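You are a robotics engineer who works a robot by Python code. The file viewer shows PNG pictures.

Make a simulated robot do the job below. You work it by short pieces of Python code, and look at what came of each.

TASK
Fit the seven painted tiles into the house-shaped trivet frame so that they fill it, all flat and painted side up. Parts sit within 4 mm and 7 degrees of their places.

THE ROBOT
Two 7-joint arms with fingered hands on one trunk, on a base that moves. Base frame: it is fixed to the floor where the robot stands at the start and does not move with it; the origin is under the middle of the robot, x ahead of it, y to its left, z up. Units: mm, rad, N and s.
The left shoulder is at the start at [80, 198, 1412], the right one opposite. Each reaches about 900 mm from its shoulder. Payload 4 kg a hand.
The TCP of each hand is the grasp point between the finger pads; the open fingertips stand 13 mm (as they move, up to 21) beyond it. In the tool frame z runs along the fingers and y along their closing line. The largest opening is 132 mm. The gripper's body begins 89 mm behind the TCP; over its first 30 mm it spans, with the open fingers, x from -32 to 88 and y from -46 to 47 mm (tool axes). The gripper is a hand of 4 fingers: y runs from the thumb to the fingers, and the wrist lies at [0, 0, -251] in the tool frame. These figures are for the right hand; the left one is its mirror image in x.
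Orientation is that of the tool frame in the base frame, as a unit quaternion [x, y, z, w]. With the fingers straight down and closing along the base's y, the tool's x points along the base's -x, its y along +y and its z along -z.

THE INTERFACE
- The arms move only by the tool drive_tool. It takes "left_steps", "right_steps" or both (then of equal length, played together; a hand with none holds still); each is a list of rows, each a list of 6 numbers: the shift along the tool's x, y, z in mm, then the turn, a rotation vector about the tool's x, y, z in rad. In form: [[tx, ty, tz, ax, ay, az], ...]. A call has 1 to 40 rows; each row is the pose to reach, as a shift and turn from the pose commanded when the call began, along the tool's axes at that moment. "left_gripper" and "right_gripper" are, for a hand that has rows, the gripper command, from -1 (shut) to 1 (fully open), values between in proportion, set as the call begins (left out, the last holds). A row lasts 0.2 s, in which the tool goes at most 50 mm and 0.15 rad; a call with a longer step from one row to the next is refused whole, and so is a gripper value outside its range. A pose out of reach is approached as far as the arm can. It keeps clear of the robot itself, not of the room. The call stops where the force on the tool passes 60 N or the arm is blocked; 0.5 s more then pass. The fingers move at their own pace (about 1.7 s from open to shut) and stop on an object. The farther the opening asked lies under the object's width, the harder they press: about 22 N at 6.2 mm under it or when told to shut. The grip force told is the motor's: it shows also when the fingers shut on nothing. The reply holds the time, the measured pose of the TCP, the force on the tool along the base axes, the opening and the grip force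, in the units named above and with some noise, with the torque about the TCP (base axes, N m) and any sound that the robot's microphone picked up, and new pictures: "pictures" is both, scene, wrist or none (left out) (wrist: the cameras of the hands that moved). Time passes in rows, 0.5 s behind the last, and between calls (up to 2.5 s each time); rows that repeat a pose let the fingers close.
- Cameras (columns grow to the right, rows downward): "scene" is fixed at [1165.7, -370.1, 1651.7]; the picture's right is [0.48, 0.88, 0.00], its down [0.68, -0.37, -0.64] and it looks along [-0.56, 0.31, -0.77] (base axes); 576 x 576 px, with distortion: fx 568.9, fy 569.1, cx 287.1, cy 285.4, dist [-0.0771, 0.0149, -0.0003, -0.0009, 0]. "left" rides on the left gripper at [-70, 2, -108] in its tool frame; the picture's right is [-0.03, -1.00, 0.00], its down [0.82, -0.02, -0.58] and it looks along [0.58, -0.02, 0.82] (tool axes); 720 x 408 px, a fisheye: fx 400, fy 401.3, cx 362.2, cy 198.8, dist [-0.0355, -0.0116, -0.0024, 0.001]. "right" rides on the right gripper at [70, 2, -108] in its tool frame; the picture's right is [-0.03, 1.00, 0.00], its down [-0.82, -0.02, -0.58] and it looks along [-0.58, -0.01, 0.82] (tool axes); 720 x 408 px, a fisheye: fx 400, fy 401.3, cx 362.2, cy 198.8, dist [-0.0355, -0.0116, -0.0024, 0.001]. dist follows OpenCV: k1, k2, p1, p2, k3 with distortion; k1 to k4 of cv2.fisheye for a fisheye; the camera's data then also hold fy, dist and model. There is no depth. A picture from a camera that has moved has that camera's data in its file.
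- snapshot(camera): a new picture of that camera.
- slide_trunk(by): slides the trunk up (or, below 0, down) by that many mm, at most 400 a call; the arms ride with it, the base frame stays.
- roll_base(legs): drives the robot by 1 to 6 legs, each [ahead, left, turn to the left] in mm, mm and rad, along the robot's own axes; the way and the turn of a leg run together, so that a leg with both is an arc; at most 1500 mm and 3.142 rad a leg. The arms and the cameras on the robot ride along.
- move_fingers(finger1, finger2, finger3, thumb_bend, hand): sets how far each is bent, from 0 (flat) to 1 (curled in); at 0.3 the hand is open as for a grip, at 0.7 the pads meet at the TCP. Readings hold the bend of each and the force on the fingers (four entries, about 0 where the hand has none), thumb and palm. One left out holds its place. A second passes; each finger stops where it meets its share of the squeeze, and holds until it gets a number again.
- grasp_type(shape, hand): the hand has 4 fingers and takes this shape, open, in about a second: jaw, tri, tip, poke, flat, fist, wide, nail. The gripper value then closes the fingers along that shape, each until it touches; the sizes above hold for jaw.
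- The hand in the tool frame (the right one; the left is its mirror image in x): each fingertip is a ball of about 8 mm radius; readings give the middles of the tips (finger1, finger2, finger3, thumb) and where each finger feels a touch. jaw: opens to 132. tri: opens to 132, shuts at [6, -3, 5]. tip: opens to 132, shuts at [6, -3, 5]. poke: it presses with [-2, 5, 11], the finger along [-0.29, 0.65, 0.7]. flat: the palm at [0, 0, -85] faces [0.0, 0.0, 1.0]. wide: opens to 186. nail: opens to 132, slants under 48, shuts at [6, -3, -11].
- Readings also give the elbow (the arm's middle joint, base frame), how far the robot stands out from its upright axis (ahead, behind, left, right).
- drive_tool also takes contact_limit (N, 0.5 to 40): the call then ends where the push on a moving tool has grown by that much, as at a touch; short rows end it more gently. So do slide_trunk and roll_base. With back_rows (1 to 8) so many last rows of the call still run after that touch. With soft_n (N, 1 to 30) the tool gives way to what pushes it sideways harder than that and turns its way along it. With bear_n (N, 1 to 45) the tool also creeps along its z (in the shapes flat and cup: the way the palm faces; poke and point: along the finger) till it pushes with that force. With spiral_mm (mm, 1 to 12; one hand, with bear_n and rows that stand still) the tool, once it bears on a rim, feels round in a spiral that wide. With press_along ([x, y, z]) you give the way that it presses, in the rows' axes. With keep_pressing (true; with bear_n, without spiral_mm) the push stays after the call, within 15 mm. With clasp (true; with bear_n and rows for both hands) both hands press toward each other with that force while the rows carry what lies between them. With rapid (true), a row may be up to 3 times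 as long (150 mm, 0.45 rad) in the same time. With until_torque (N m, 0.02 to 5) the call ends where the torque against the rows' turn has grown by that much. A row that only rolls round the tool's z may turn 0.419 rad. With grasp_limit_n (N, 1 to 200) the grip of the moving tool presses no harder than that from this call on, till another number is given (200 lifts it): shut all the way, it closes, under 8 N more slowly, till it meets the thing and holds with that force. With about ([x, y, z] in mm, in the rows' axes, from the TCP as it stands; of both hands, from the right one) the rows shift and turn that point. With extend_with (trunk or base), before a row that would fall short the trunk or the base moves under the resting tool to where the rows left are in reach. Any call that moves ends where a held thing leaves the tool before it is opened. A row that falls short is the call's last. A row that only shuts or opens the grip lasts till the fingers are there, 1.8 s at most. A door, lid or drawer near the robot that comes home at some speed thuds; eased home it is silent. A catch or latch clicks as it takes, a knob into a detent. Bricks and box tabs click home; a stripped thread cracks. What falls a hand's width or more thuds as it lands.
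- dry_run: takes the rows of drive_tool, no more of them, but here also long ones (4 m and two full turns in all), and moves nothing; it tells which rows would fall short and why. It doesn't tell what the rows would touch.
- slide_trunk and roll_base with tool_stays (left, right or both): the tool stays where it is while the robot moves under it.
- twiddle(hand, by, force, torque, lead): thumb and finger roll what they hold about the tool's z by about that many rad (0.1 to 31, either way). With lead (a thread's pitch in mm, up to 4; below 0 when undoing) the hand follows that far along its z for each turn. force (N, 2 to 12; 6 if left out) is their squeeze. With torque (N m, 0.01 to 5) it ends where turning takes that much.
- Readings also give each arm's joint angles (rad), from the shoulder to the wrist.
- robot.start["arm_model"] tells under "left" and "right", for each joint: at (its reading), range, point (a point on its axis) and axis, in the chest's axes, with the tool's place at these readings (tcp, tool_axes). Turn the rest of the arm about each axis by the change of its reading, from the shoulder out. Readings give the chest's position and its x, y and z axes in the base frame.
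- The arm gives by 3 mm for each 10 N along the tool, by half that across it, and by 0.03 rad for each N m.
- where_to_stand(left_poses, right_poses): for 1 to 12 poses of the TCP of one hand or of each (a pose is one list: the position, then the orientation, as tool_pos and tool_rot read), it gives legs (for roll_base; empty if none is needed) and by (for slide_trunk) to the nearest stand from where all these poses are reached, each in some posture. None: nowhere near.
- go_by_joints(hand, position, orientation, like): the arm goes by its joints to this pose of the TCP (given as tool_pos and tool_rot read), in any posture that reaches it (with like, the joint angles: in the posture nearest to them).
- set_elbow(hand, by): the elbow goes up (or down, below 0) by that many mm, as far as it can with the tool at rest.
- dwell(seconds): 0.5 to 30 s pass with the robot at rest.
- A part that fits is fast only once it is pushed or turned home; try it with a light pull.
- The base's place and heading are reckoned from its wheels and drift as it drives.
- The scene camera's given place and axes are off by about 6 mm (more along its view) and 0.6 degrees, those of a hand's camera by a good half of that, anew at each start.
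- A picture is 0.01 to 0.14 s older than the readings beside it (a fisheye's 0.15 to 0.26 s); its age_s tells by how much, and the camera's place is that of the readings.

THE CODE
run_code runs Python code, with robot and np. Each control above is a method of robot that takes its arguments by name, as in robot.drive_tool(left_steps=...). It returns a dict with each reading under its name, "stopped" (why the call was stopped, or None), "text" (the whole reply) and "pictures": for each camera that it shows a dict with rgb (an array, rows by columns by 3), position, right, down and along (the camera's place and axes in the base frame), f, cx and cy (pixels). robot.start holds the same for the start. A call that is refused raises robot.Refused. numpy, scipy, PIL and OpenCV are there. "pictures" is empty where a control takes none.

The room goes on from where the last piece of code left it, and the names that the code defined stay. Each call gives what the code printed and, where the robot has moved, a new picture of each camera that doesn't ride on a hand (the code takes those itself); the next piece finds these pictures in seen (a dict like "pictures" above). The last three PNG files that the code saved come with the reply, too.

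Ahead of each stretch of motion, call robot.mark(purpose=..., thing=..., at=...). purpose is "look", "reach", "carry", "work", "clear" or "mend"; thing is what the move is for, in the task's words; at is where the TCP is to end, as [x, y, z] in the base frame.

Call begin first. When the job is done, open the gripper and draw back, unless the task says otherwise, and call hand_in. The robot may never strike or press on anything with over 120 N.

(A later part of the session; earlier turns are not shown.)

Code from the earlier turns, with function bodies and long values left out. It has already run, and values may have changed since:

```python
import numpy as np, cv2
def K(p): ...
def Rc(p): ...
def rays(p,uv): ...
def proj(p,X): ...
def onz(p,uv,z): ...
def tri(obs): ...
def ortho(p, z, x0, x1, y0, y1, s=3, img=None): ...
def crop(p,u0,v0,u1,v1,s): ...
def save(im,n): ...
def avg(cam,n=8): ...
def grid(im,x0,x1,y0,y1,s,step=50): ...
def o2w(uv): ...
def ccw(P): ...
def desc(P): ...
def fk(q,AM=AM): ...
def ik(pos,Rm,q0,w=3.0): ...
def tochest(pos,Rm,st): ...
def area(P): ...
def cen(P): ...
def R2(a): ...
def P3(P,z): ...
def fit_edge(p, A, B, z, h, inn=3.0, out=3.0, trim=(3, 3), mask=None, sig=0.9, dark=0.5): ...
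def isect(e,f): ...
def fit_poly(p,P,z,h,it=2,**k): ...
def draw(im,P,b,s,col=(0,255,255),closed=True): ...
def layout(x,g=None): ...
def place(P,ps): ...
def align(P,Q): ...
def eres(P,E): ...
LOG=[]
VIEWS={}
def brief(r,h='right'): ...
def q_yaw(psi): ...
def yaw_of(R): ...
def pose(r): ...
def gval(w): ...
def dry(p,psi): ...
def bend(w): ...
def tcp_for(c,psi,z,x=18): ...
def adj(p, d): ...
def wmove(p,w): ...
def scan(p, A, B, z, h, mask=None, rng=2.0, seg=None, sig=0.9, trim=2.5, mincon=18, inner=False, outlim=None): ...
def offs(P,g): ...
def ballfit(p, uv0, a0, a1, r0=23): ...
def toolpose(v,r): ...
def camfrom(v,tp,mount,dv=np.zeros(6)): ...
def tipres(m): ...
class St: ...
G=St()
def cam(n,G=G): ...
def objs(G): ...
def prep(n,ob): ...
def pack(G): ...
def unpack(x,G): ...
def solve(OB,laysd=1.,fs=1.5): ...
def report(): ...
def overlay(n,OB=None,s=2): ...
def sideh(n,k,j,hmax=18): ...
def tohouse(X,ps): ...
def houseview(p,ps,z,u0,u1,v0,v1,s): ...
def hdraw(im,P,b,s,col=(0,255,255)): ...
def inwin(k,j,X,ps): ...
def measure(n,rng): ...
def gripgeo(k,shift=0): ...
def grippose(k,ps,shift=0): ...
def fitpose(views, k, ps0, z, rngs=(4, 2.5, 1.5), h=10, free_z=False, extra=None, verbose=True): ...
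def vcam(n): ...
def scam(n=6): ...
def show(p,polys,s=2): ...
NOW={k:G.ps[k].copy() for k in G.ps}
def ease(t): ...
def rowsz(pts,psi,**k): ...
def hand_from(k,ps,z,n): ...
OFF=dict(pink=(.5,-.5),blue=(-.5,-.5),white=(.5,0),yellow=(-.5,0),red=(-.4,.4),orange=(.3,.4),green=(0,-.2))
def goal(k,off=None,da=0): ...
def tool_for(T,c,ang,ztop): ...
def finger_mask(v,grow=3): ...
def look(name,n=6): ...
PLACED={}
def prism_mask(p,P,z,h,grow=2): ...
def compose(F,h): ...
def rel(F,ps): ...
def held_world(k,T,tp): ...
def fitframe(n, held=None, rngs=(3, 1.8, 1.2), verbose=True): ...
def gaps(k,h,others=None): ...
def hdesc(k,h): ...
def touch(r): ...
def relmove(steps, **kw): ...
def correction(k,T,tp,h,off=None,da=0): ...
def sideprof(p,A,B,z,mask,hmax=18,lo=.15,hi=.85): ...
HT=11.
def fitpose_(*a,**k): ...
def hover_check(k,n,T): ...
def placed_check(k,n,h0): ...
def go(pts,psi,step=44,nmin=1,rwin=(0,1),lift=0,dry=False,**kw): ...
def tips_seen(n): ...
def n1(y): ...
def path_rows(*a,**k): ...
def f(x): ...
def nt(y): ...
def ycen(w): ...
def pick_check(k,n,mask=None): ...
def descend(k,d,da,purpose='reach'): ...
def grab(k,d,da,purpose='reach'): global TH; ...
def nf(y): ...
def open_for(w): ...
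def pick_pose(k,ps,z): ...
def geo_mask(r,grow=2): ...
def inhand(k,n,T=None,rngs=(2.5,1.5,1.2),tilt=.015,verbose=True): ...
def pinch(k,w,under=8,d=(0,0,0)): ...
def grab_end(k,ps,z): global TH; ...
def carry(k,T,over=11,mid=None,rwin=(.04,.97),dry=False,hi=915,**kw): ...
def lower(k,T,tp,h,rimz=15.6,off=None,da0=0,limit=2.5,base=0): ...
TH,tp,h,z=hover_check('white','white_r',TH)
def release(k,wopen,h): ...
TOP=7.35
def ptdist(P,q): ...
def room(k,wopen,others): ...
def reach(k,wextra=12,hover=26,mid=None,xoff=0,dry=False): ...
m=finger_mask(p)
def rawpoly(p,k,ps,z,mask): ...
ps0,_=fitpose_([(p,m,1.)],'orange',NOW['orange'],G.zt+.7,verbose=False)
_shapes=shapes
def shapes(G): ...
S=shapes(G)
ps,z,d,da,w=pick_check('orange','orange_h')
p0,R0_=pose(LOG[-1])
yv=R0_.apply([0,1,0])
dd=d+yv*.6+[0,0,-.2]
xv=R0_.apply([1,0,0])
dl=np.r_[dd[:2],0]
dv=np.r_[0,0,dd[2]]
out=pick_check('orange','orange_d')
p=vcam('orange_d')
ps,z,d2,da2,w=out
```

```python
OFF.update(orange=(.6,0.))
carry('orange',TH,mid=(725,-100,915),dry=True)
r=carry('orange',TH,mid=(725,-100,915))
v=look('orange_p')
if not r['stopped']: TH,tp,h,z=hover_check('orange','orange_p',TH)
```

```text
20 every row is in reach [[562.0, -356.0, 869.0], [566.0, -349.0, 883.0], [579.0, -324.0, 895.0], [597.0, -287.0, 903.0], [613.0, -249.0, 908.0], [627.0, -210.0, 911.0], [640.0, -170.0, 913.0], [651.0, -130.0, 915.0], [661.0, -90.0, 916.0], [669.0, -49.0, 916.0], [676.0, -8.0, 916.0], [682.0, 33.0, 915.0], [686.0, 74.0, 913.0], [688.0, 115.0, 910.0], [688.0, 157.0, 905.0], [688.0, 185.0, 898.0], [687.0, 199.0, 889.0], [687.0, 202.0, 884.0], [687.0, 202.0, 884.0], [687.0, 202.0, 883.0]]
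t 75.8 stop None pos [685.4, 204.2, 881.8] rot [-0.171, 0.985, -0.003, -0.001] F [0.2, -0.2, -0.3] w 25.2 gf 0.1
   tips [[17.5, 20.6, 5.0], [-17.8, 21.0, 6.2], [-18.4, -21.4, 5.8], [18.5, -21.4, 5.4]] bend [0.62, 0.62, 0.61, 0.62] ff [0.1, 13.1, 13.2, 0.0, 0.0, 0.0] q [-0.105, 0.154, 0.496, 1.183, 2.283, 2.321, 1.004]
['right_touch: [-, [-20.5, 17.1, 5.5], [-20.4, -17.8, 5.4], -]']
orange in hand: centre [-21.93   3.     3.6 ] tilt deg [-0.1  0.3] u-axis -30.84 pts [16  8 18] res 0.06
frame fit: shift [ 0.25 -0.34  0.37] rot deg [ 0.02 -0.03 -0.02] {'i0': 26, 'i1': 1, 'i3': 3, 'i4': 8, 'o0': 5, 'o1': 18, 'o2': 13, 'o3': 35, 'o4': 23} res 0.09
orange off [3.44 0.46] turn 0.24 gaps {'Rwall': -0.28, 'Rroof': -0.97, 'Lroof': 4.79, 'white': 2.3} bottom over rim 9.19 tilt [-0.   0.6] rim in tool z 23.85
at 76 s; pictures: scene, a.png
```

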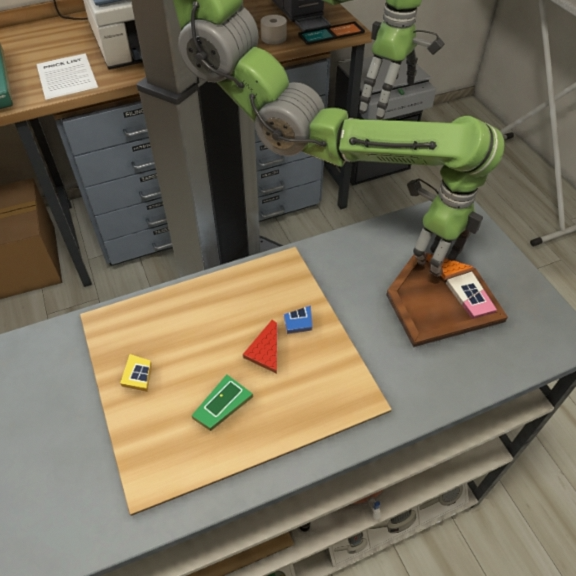

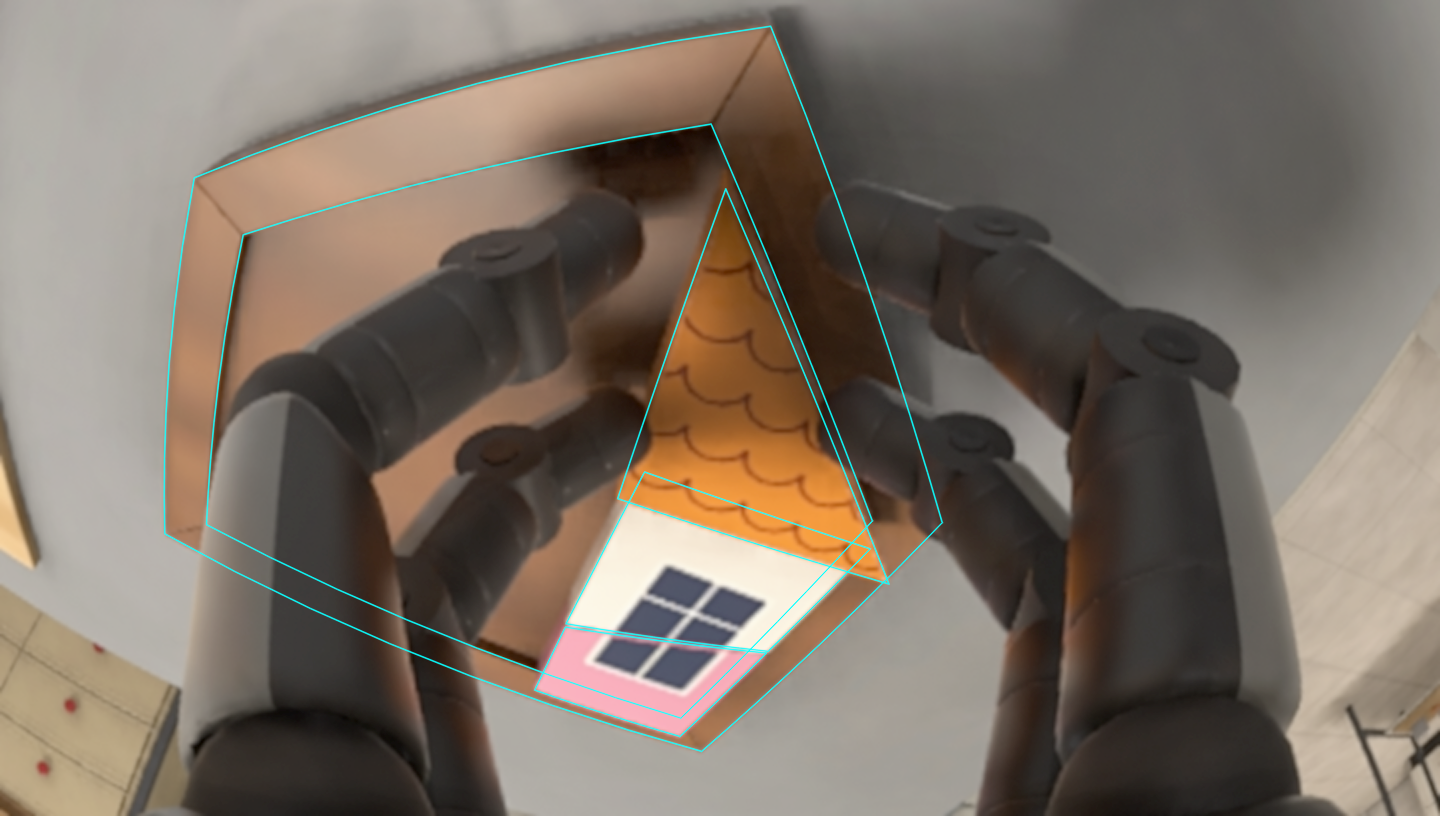

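```python
r=lower('orange',TH,tp,h,rimz=16.2,off=(.8,0.1))
v=look('orange_q'); TH,tp,h,z=hover_check('orange','orange_q',TH)
```

```text
correction [-0.21 -2.58] -0.24 -7.65
t 77.1 stop None pos [685.4, 200.6, 874.7] rot [-0.168, 0.986, -0.004, -0.002] F [0.0, 0.0, -0.4] w 25.2 gf 0.0
   tips [[17.5, 20.6, 5.0], [-18.2, 21.7, 5.4], [-18.0, -22.3, 5.5], [18.5, -21.4, 5.4]] bend [0.62, 0.62, 0.62, 0.62] ff [0.0, 14.9, 14.8, 0.1, 0.0, 0.0] q [-0.101, 0.152, 0.48, 1.187, 2.297, 2.299, 1.023]
['right_touch: [-, [-19.9, 17.4, 6.6], [-19.2, -17.4, 6.4], -]']
orange in hand: centre [-21.84   3.1    3.35] tilt deg [-0.1  0.6] u-axis -31.03 pts [14 11 18] res 0.05
frame fit: shift [-0.99  0.23 -0.12] rot deg [ 0.03 -0.01 -0.08] {'i0': 24, 'i3': 5, 'i4': 6, 'o0': 6, 'o1': 21, 'o2': 11, 'o3': 35, 'o4': 23} res 0.11
orange off [0.48 0.47] turn -0.43 gaps {'Rwall': 2.88, 'Rroof': 0.71, 'Lroof': 2.97, 'white': 2.69} bottom over rim 2.61 tilt [-0.   1.1] rim in tool z 17.07
at 77 s; pictures: scene, a.png
```

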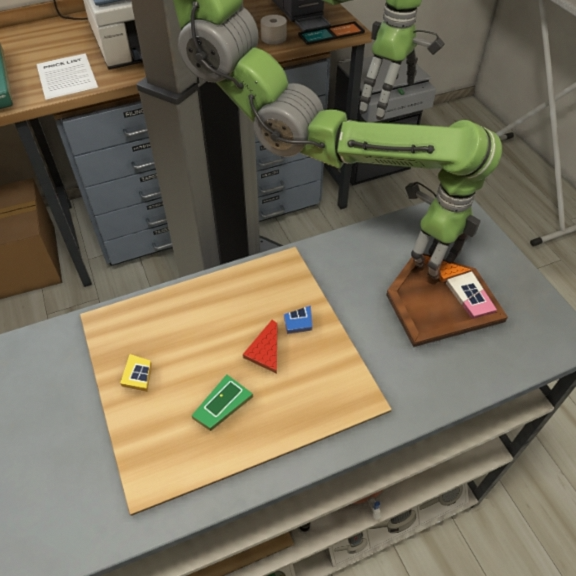

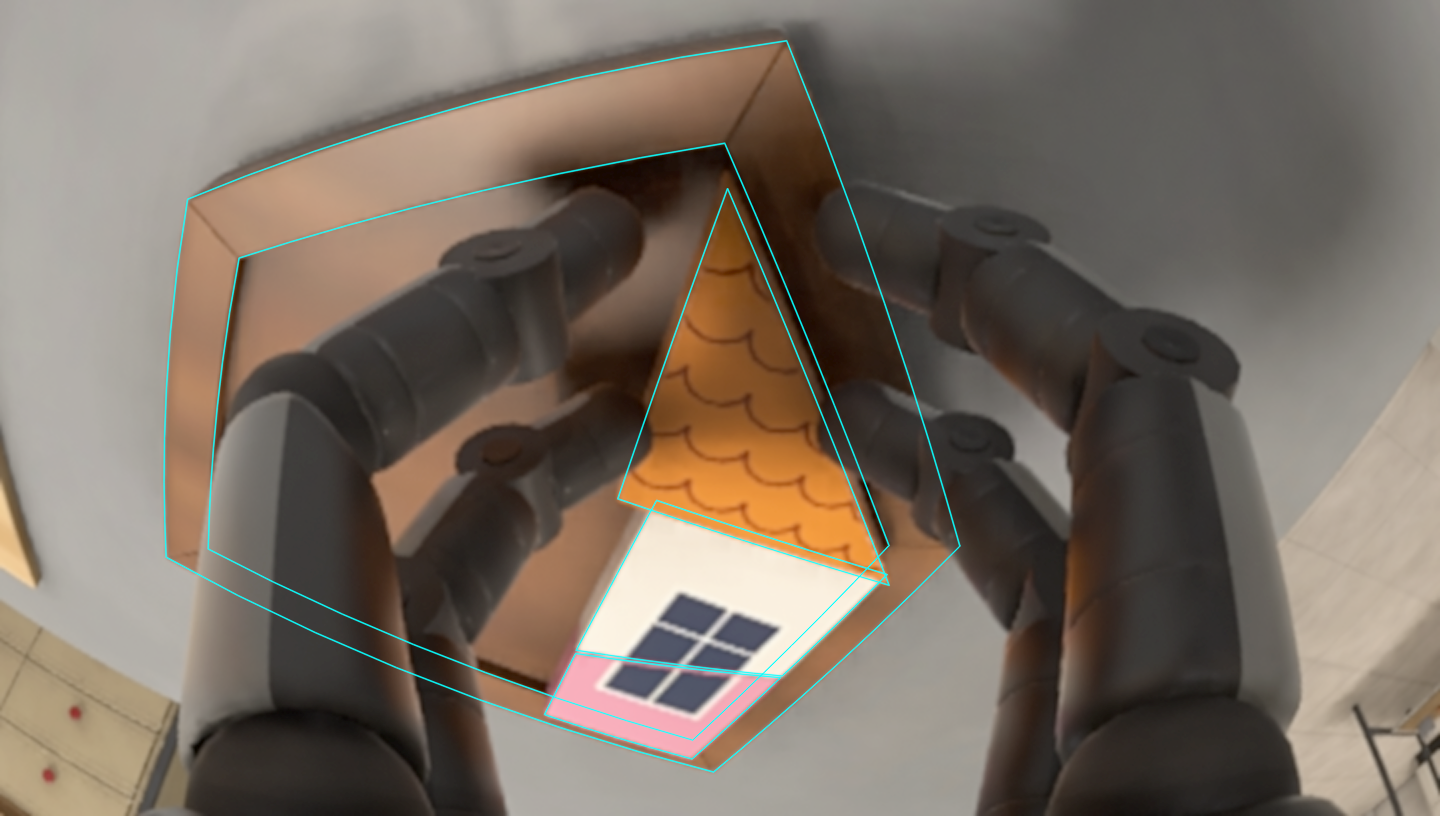

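```python
r=lower('orange',TH,tp,h,rimz=15.4,off=(.7,-.5),limit=2.5)
v=look('orange_r'); TH,tp,h,z=hover_check('orange','orange_r',TH)
g=gaps('orange',h)
if g['Rroof']>.9 and g['white']>.7 and tp[0][2]-G.zf<16.6: tp=release('orange',44,h)
```

```text
correction [ 1.07 -0.12] 0.43 -1.67
t 79.0 stop None pos [687.7, 199.2, 872.3] rot [-0.17, 0.985, -0.001, -0.002] F [-1.1, 1.4, 1.2] w 25.2 gf 0.0
   tips [[17.5, 20.6, 5.0], [-18.2, 21.7, 5.4], [-18.0, -22.3, 5.5], [18.5, -21.4, 5.4]] bend [0.62, 0.62, 0.62, 0.62] ff [0.0, 19.2, 16.9, 0.1, 0.1, 0.0] q [-0.094, 0.155, 0.475, 1.182, 2.307, 2.286, 1.016]
['right_touch: [-, [-20.1, 17.7, 5.7], [-20.5, -17.3, 5.3], -]']
orange in hand: centre [-22.     3.2    3.07] tilt deg [-0.1  0.5] u-axis -30.86 pts [15 11 18] res 0.07
frame fit: shift [-0.83  0.46  0.37] rot deg [-0.04 -0.03  0.06] {'i0': 25, 'i1': 3, 'i3': 4, 'i4': 6, 'o0': 6, 'o1': 21, 'o2': 11, 'o3': 35, 'o4': 24} res 0.1
orange off [-0.2  -1.31] turn 0.26 gaps {'Rwall': 3.35, 'Rroof': 2.67, 'Lroof': 3.89, 'white': 0.87} bottom over rim 1.18 tilt [0.  0.7] rim in tool z 15.34
t 80.5 stop None pos [686.9, 199.5, 872.4] rot [-0.17, 0.985, -0.002, -0.002] F [-0.1, -0.5, -0.4] w 41.0 gf 0.1
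   tips [[17.3, 30.5, 5.2], [-18.4, 22.4, 2.8], [-18.2, -23.1, 3.4], [17.8, -30.1, 4.8]] bend [0.57, 0.62, 0.62, 0.57] ff [0.1, 4.5, 4.4, 0.0, 0.0, 0.0] q [-0.096, 0.157, 0.473, 1.18, 2.306, 2.286, 1.016]
['right_touch: [-, [-20.2, 16.5, 3.3], [-20.3, -18.4, 2.9], -]']
frame fit: shift [-0.36  0.01 -0.6 ] rot deg [-0.03  0.02  0.05] {'i0': 23, 'i1': 1, 'i3': 4, 'i4': 5, 'o0': 5, 'o1': 21, 'o2': 15, 'o3': 35, 'o4': 20} res 0.1
orange in hand: centre [-23.42   3.21   8.71] tilt deg [-2.5  4. ] u-axis -31.4 pts [13 11  6] res 0.13
  free fit: orange off [ 0.2  -2.94] turn -0.28 gaps {'Rwall': 3.12, 'Rroof': 3.67, 'Lroof': 5.45, 'white': -0.7} top 5.78 tilt [1.2 4.9]
orange off [ 1.72 -6.68] turn 1.71 gaps {'Rwall': 1.01, 'Rroof': 4.54, 'white': -4.93}
at 81 s; pictures: scene, a.png
```

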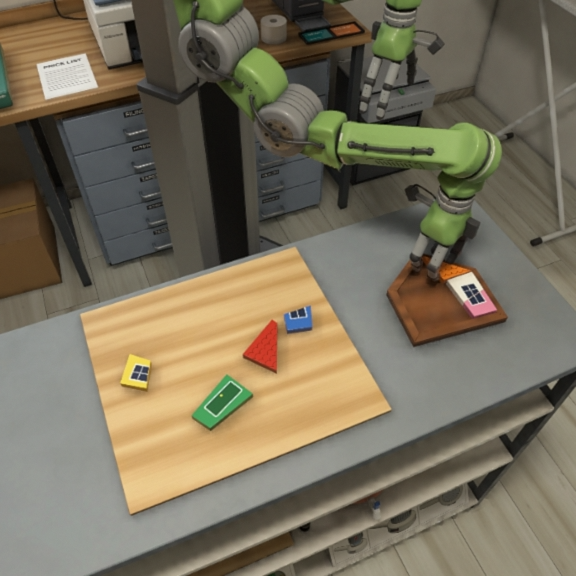

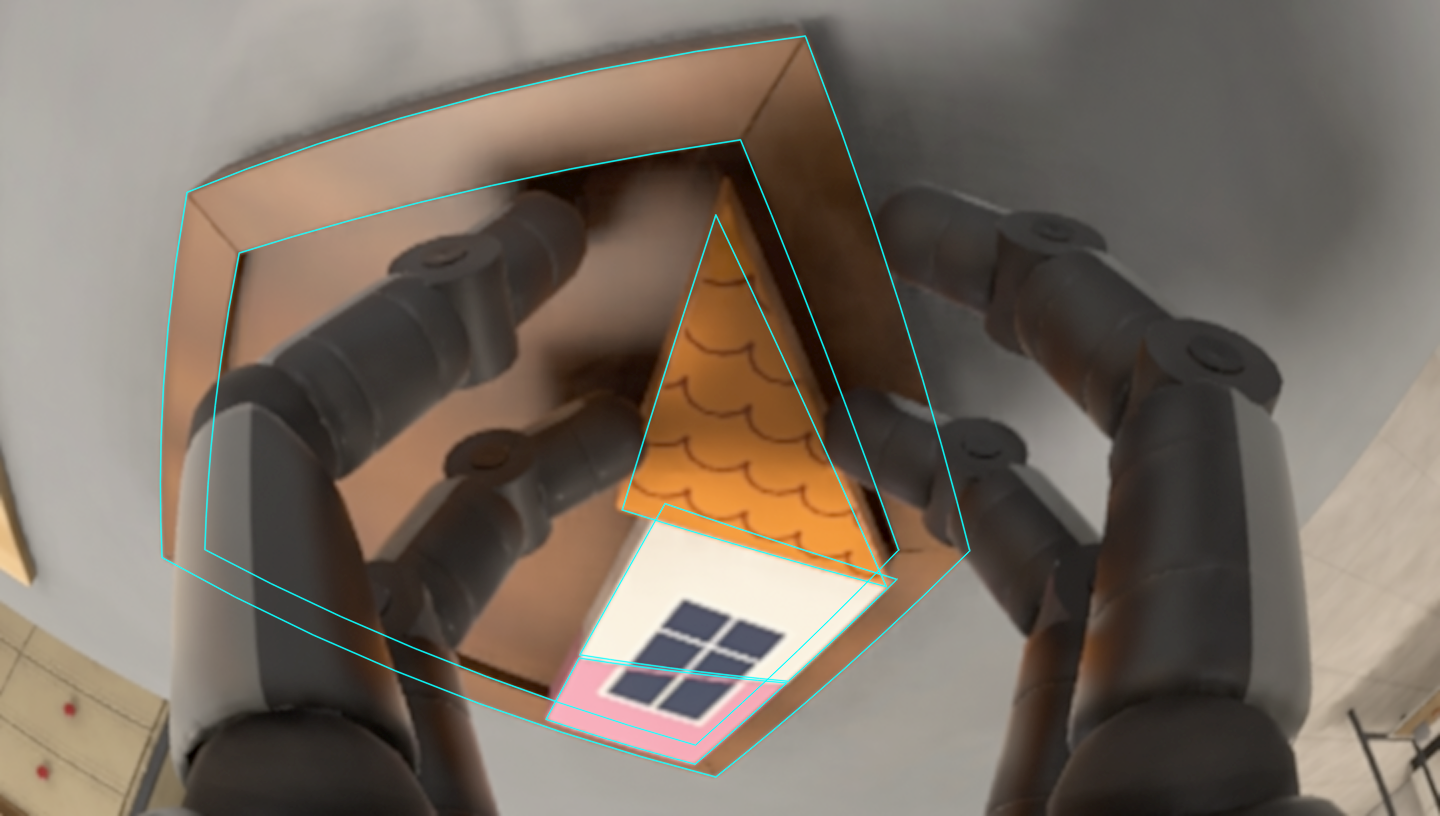

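```python
r=robot.dwell(seconds=0.5); brief(r); print(touch(r))
v=look('orange_s2'); save(255*(crop(v,0,0,720,408,2)/255.)**.7,'a.png')
```

```text
t 81.1 stop None pos [686.8, 199.5, 872.4] rot [-0.17, 0.985, -0.002, -0.002] F [-0.7, 0.4, 0.3] w 41.0 gf 0.0
   tips [[17.3, 30.5, 5.2], [-18.6, 24.3, 4.6], [-18.1, -24.0, 4.7], [17.8, -30.1, 4.8]] bend [0.57, 0.61, 0.6, 0.57] ff [0.0, 1.1, 0.8, 0.0, 0.0, 0.0] q [-0.096, 0.157, 0.473, 1.18, 2.306, 2.286, 1.016]
['right_touch: [-, [-21.5, 17.1, 4.7], [-21.9, -17.9, 3.4], -]']
at 81 s; pictures: scene, a.png
```

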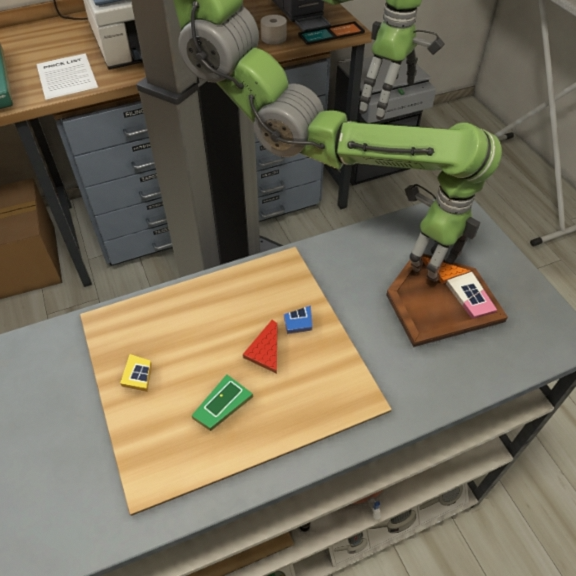

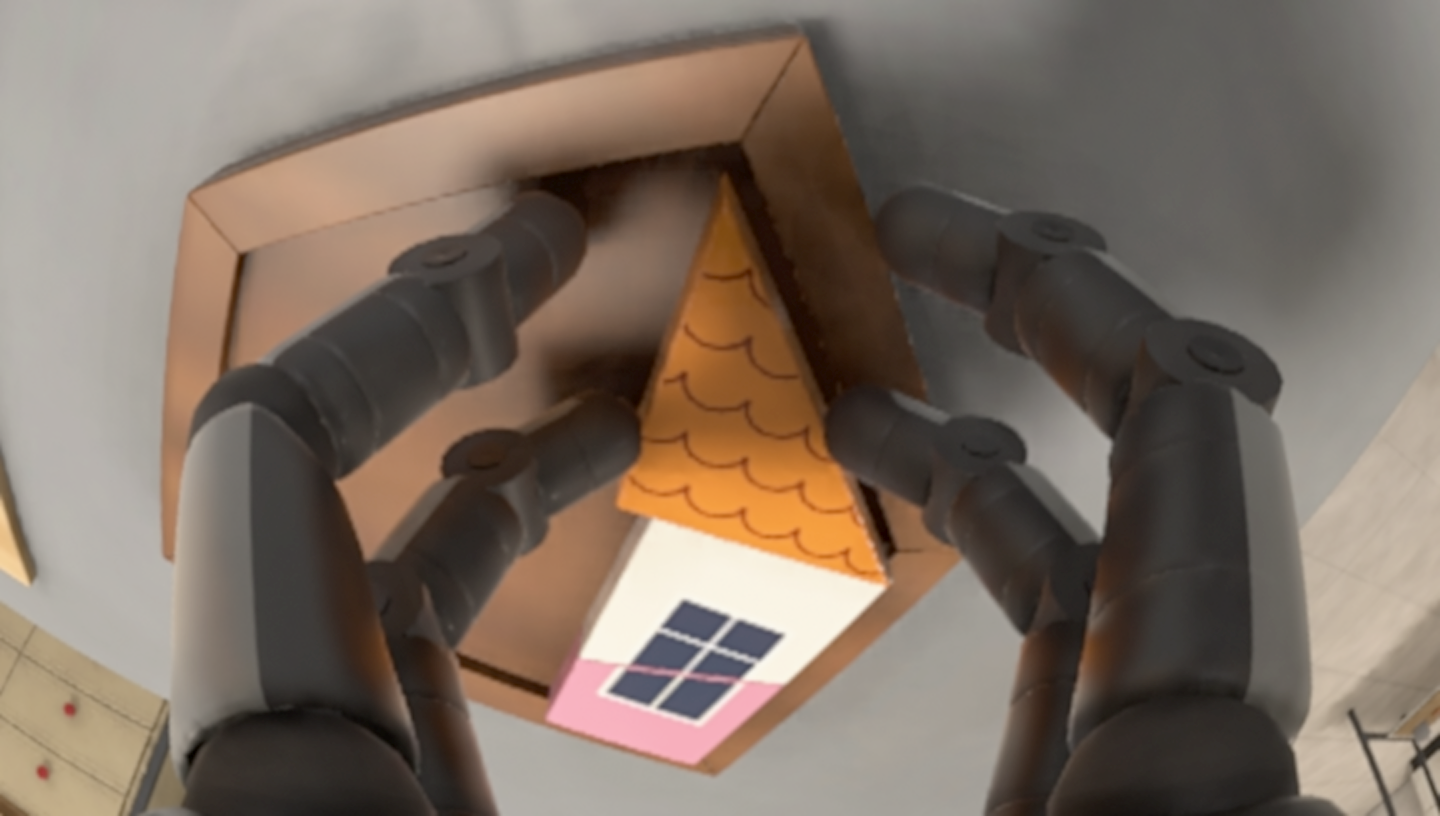

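```python
tp=release('orange',56,h)
```

```text
t 82.2 stop None pos [687.0, 198.9, 873.3] rot [-0.17, 0.986, -0.001, -0.001] F [0.9, -1.0, 2.4] w 55.5 gf 0.1
   tips [[17.9, 35.9, 5.4], [-17.9, 35.2, 5.2], [-18.6, -36.6, 4.5], [17.9, -36.6, 5.9]] bend [0.53, 0.53, 0.53, 0.53] ff [0.0, 2.4, 0.1, 0.0, 0.0, 0.0] q [-0.094, 0.155, 0.475, 1.183, 2.307, 2.286, 1.018]
['right_touch: [-, [-20.1, 37.3, 13.9], -, -]']
frame fit: shift [-0.4   0.23 -1.06] rot deg [-0.02  0.04  0.03] {'i0': 24, 'i1': 1, 'i3': 6, 'i4': 4, 'o0': 7, 'o1': 22, 'o2': 22, 'o3': 35, 'o4': 11} res 0.09
orange in hand: centre [-21.44   3.19   4.74] tilt deg [-0.3 -0.2] u-axis -30.61 pts [25 17 18] res 0.07
  free fit: orange off [-1.05 -1.37] turn 0.43 gaps {'Rwall': 4.15, 'Rroof': 3.11, 'Lroof': 3.4, 'white': 0.87} top 10.07 tilt [0.4 0.2]
orange off [-0.28 -3.49] turn 0.47 gaps {'Rwall': 3.37, 'Rroof': 4.26, 'Lroof': 5.54, 'white': -1.33}
at 82 s; pictures: scene, a.png
```

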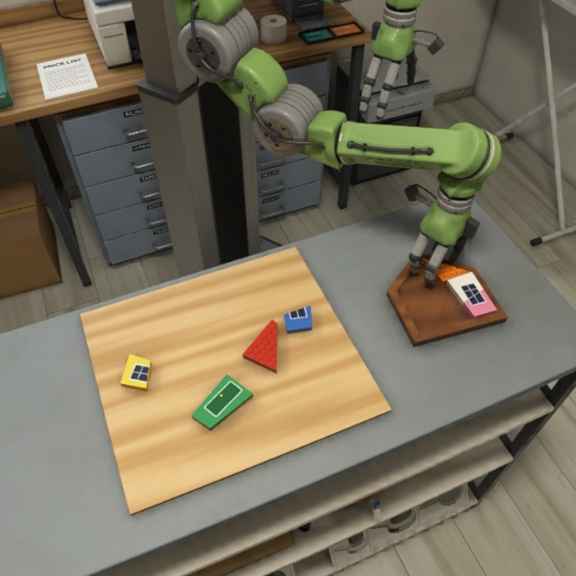

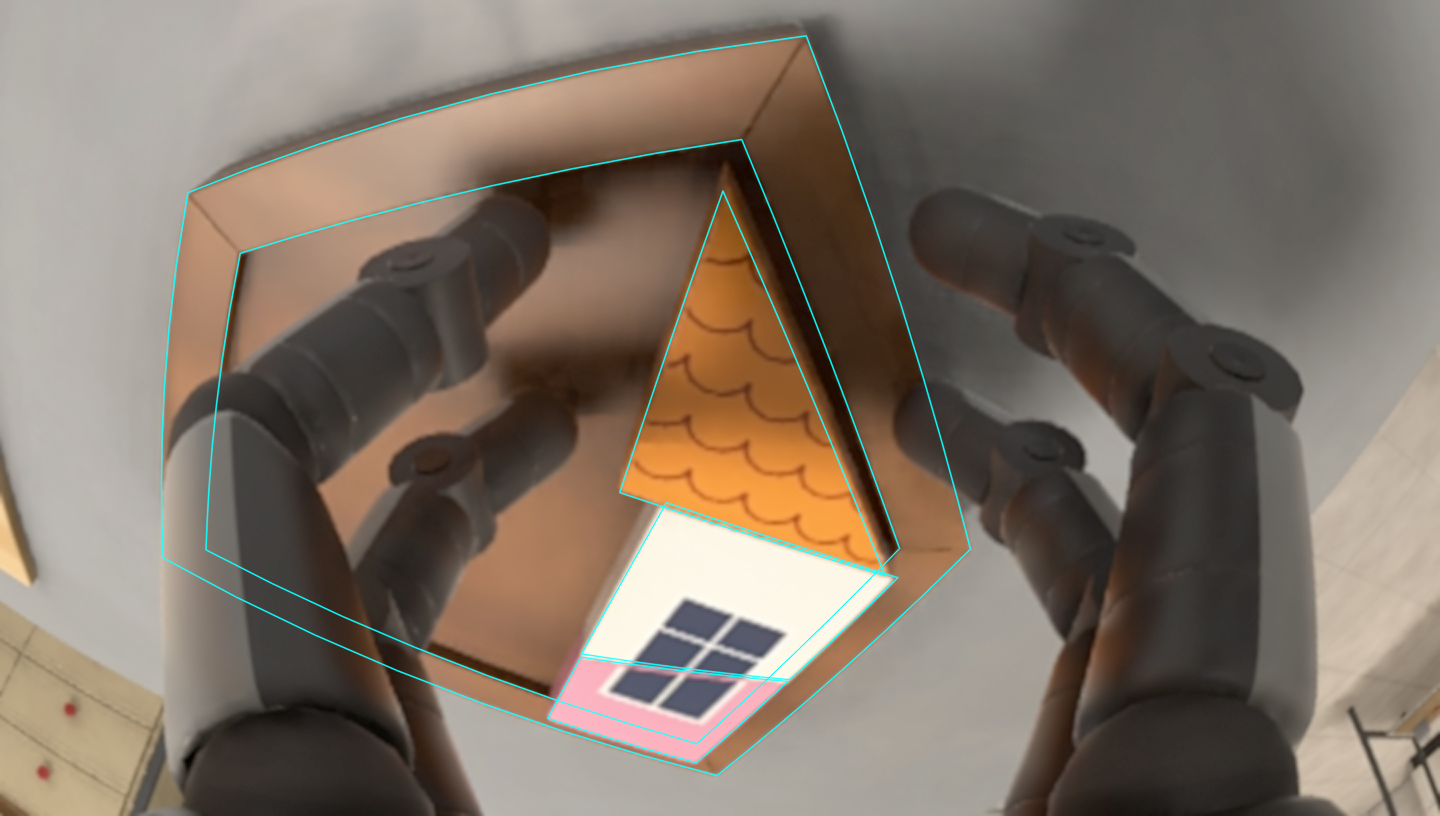

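```python
shapes=_shapes; S=shapes(G)
p=camfrom(VIEWS['orange_s'][0],tp,G.m); m=finger_mask(p); F=NOW['frame']
for k in ['orange','white','pink']:
    ps,z=fitpose_([(p,m,1.)],k,compose(F,PLACED[k]),G.zf+TOP,free_z=True); print('  ',hdesc(k,rel(F,ps)),'top',round(z-G.zf,2))
    ps,z=fitpose_([(p,m,1.)],k,compose(F,PLACED[k]),G.zf+TOP); print('  fixed',hdesc(k,rel(F,ps)))
save(255*(crop(p,270,60,490,330,6)/255.)**.7,'a.png')
sc=scam(); save(crop(sc,400,235,520,345,12),'b.png')
```

```text
orange centre [707.66 210.55] ang 79.08 z 865.31 pts [25 17 18] res 0.08
   orange off [-0.25 -2.75] turn 0.46 gaps {'Rwall': 2.64, 'Rroof': 3.39, 'Lroof': 4.21, 'white': -0.86} top 7.94
orange centre [708.09 210.71] ang 79.09 z 864.73 pts [25 17 18] res 0.12
  fixed orange off [-0.01 -3.14] turn 0.47 gaps {'Rwall': 2.4, 'Rroof': 3.54, 'Lroof': 4.66, 'white': -1.27}
white centre [754.38 220.75] ang 78.96 z 865.47 pts [ 9 16  8  2] res 0.05
   white off [ 0.25 -1.14] turn 0.35 gaps {'Rwall': 1.1, 'Rroof': 2.44, 'pink': 0.8, 'orange': -0.92} top 8.1
white centre [755.08 220.95] ang 79.07 z 864.72 pts [ 9 15  8  2] res 0.09
  fixed white off [ 0.58 -1.78] turn 0.45 gaps {'Rwall': 0.75, 'Rroof': 2.73, 'pink': 0.03, 'orange': -0.2}
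pink centre [799.05 216.67] ang 78.75 z 865.32 pts [2 2 9 7] res 0.03
   pink off [ 0.44 -0.08] turn 0.13 gaps {'bottom': 1.32, 'Rwall': 0.97, 'white': 0.29} top 7.95
pink centre [800.09 216.95] ang 78.79 z 864.72 pts [2 2 9 7] res 0.05
  fixed pink off [ 0.92 -1.04] turn 0.17 gaps {'bottom': 0.35, 'Rwall': 0.47, 'white': 1.33}
at 82 s; pictures: a.png, b.png
```

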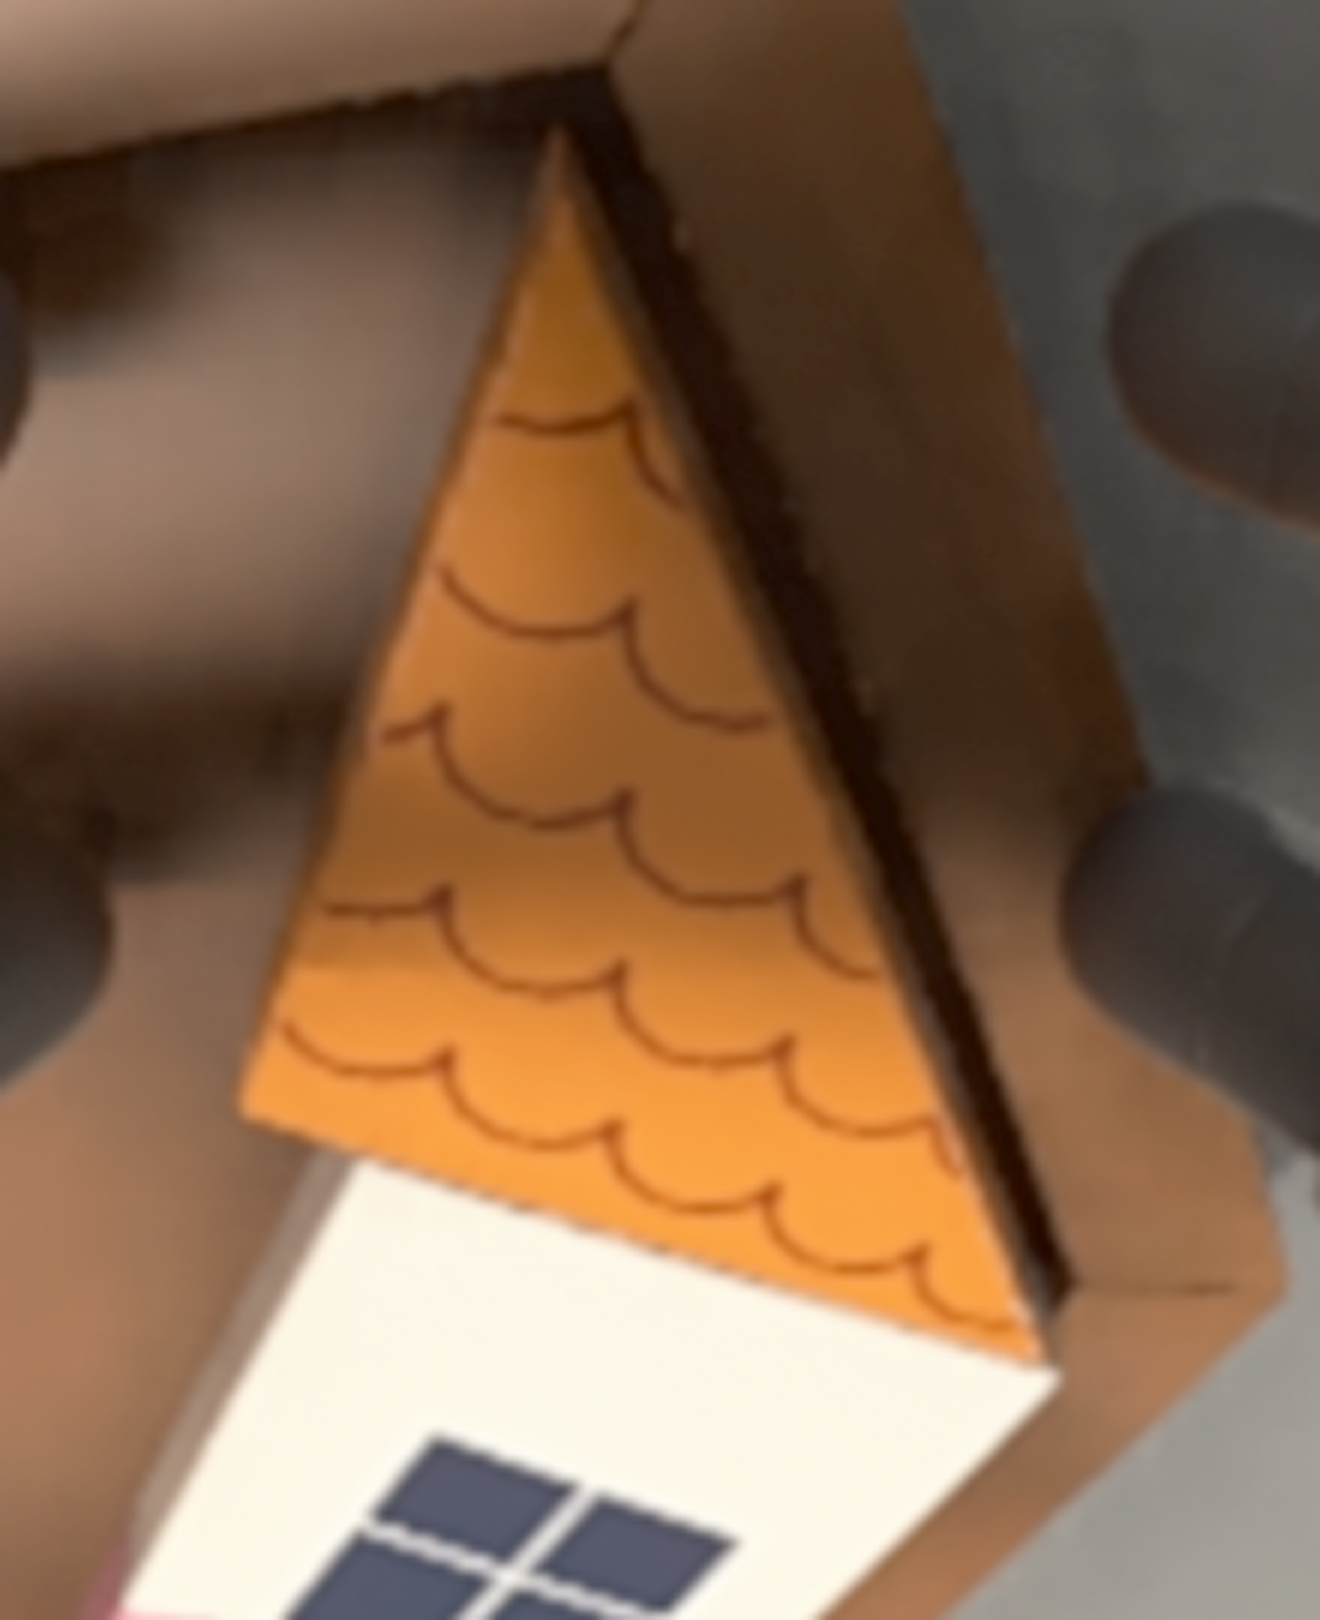

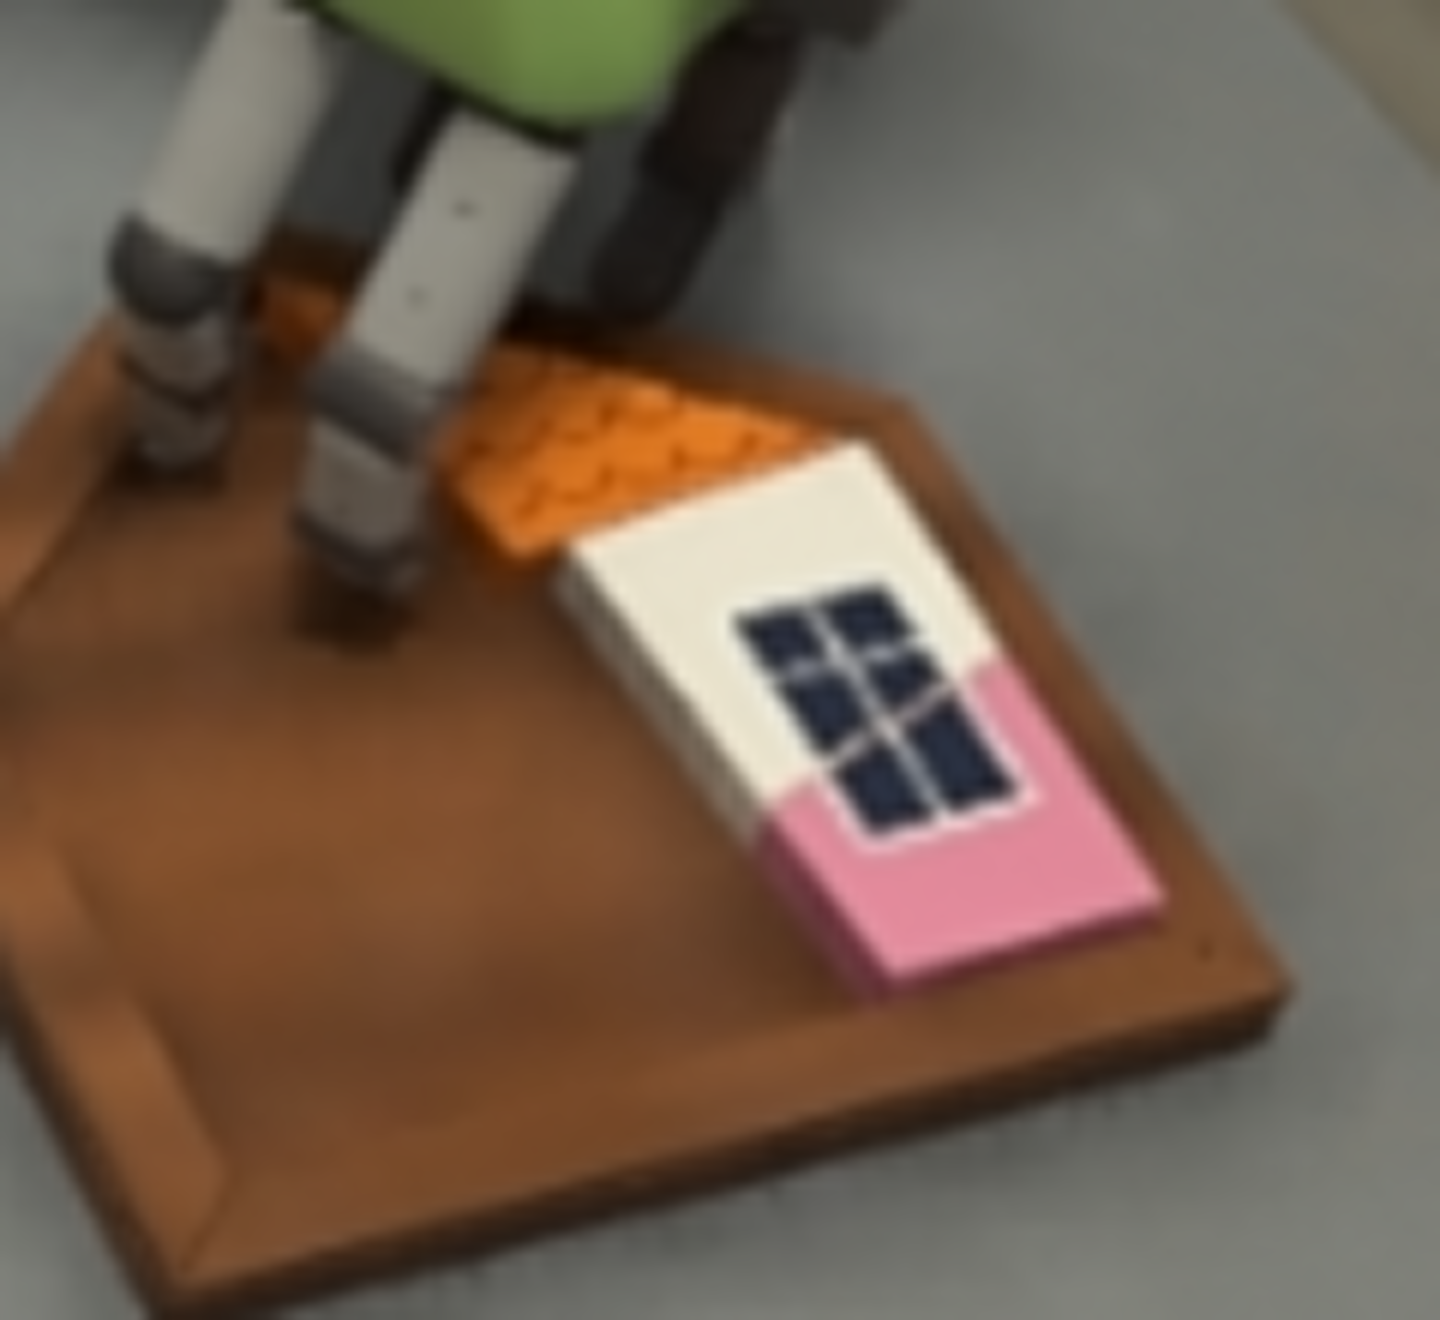

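```python
def survey(n,keys=None,held=None,show_=True):
    # fits all placed tiles in one view, with one common top height
    tp=fitframe(n,held); p=camfrom(VIEWS[n][0],tp,G.m); m=finger_mask(p).copy(); F=NOW['frame']; keys=list(PLACED) if keys is None else keys
    if held:
        ps,z,_=held_world(held[0],held[1],tp); m&=prism_mask(p,place(S[held[0]],ps),z,HT,3)
    zs={}
    for k in keys:
        try: ps,z=fitpose_([(p,m,1.)],k,compose(F,PLACED[k]),G.zf+7.7,free_z=True,verbose=False,rngs=(2.5,1.5,1.2)); zs[k]=round(z-G.zf,2)
        except Exception as e: zs[k]=None
    zc=np.median([z for z in zs.values() if z]); print('tops',zs,'common',round(zc,2)); new={}
    for k in keys:
        if zs[k] is None: continue
        ps,z=fitpose_([(p,m,1.)],k,compose(F,PLACED[k]),G.zf+zc,verbose=False,rngs=(2.5,1.5,1.2)); new[k]=rel(F,ps)
    PLACED.update(new)
    for k in new: print('  ',hdesc(k,PLACED[k]))
    if show_: save(255*(show(p,[(place(S['fin'],F),G.zf),(place(S['fout'],F),G.zf)]+[(place(S[o],compose(F,ho)),G.zf+zc) for o,ho in PLACED.items()])/255.)**.7,'a.png')
    return tp,zc
tp,zc=survey('orange_s')
sh=np.r_[R2(F[2])@np.array([1.2,2.7]),0]; up=np.array([0,0,.7])
robot.mark(purpose='mend',thing='orange tile',at=(pose(LOG[-1])[0]+sh+up).round().tolist())
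r=relmove([(up,0)]*4+[(up+sh*.4,0),(up+sh*.85,0),(up+sh,0),(up+sh,0)],right_gripper=gval(35.4-6))
v=look('orange_t'); PLACED['orange']=PLACED['orange']+[1.2,2.7,0]; tp,zc=survey('orange_t')
```

```text
frame fit: shift [-0.4   0.21 -1.05] rot deg [-0.04  0.05  0.07] {'i0': 24, 'i1': 28, 'i3': 6, 'i4': 4, 'o0': 7, 'o1': 22, 'o2': 22, 'o3': 35, 'o4': 11} res 0.09
tops {'pink': np.float64(7.92), 'white': np.float64(8.08), 'orange': np.float64(7.97)} common 7.97
   pink off [ 0.46 -0.  ] turn 0.16 gaps {'bottom': 1.39, 'Rwall': 0.94, 'white': 0.02}
   white off [ 0.34 -1.23] turn 0.40 gaps {'Rwall': 1.0, 'Rroof': 2.45, 'pink': 0.02, 'orange': -0.05}
   orange off [-0.25 -2.72] turn 0.54 gaps {'Rwall': 2.62, 'Rroof': 3.31, 'Lroof': 4.19, 'white': -0.05}
t 84.9 stop None pos [686.1, 201.0, 872.5] rot [-0.17, 0.985, -0.003, 0.0] F [0.6, 0.0, 1.6] w 29.9 gf 0.0
   tips [[17.9, 22.6, 5.3], [-17.9, 23.0, 5.4], [-17.7, -23.0, 6.3], [18.3, -22.7, 4.5]] bend [0.61, 0.61, 0.61, 0.61] ff [0.1, 2.3, 1.3, 0.0, 0.1, 0.1] q [-0.101, 0.148, 0.476, 1.19, 2.304, 2.288, 1.023]
['right_touch: [-, [-19.1, 20.7, 13.2], [-21.6, -17.0, 8.3], -]']
frame fit: shift [-0.45  0.42  0.33] rot deg [ 0.03 -0.01  0.04] {'i0': 26, 'i3': 4, 'i4': 6, 'o0': 6, 'o1': 21, 'o2': 11, 'o3': 34, 'o4': 23} res 0.1
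tops {'pink': np.float64(7.56), 'white': np.float64(7.76), 'orange': np.float64(9.06)} common 7.76
   pink off [ 0.67 -0.2 ] turn 0.41 gaps {'bottom': 1.09, 'Rwall': 0.64, 'white': 0.02}
   white off [ 0.5  -1.49] turn 0.31 gaps {'Rwall': 0.87, 'Rroof': 2.56, 'pink': 0.02, 'orange': 0.03}
   orange off [ 1.27 -2.54] turn -0.00 gaps {'Rwall': 1.26, 'Rroof': 2.64, 'Lroof': 5.03, 'white': 0.03}
at 85 s; pictures: scene, a.png
```

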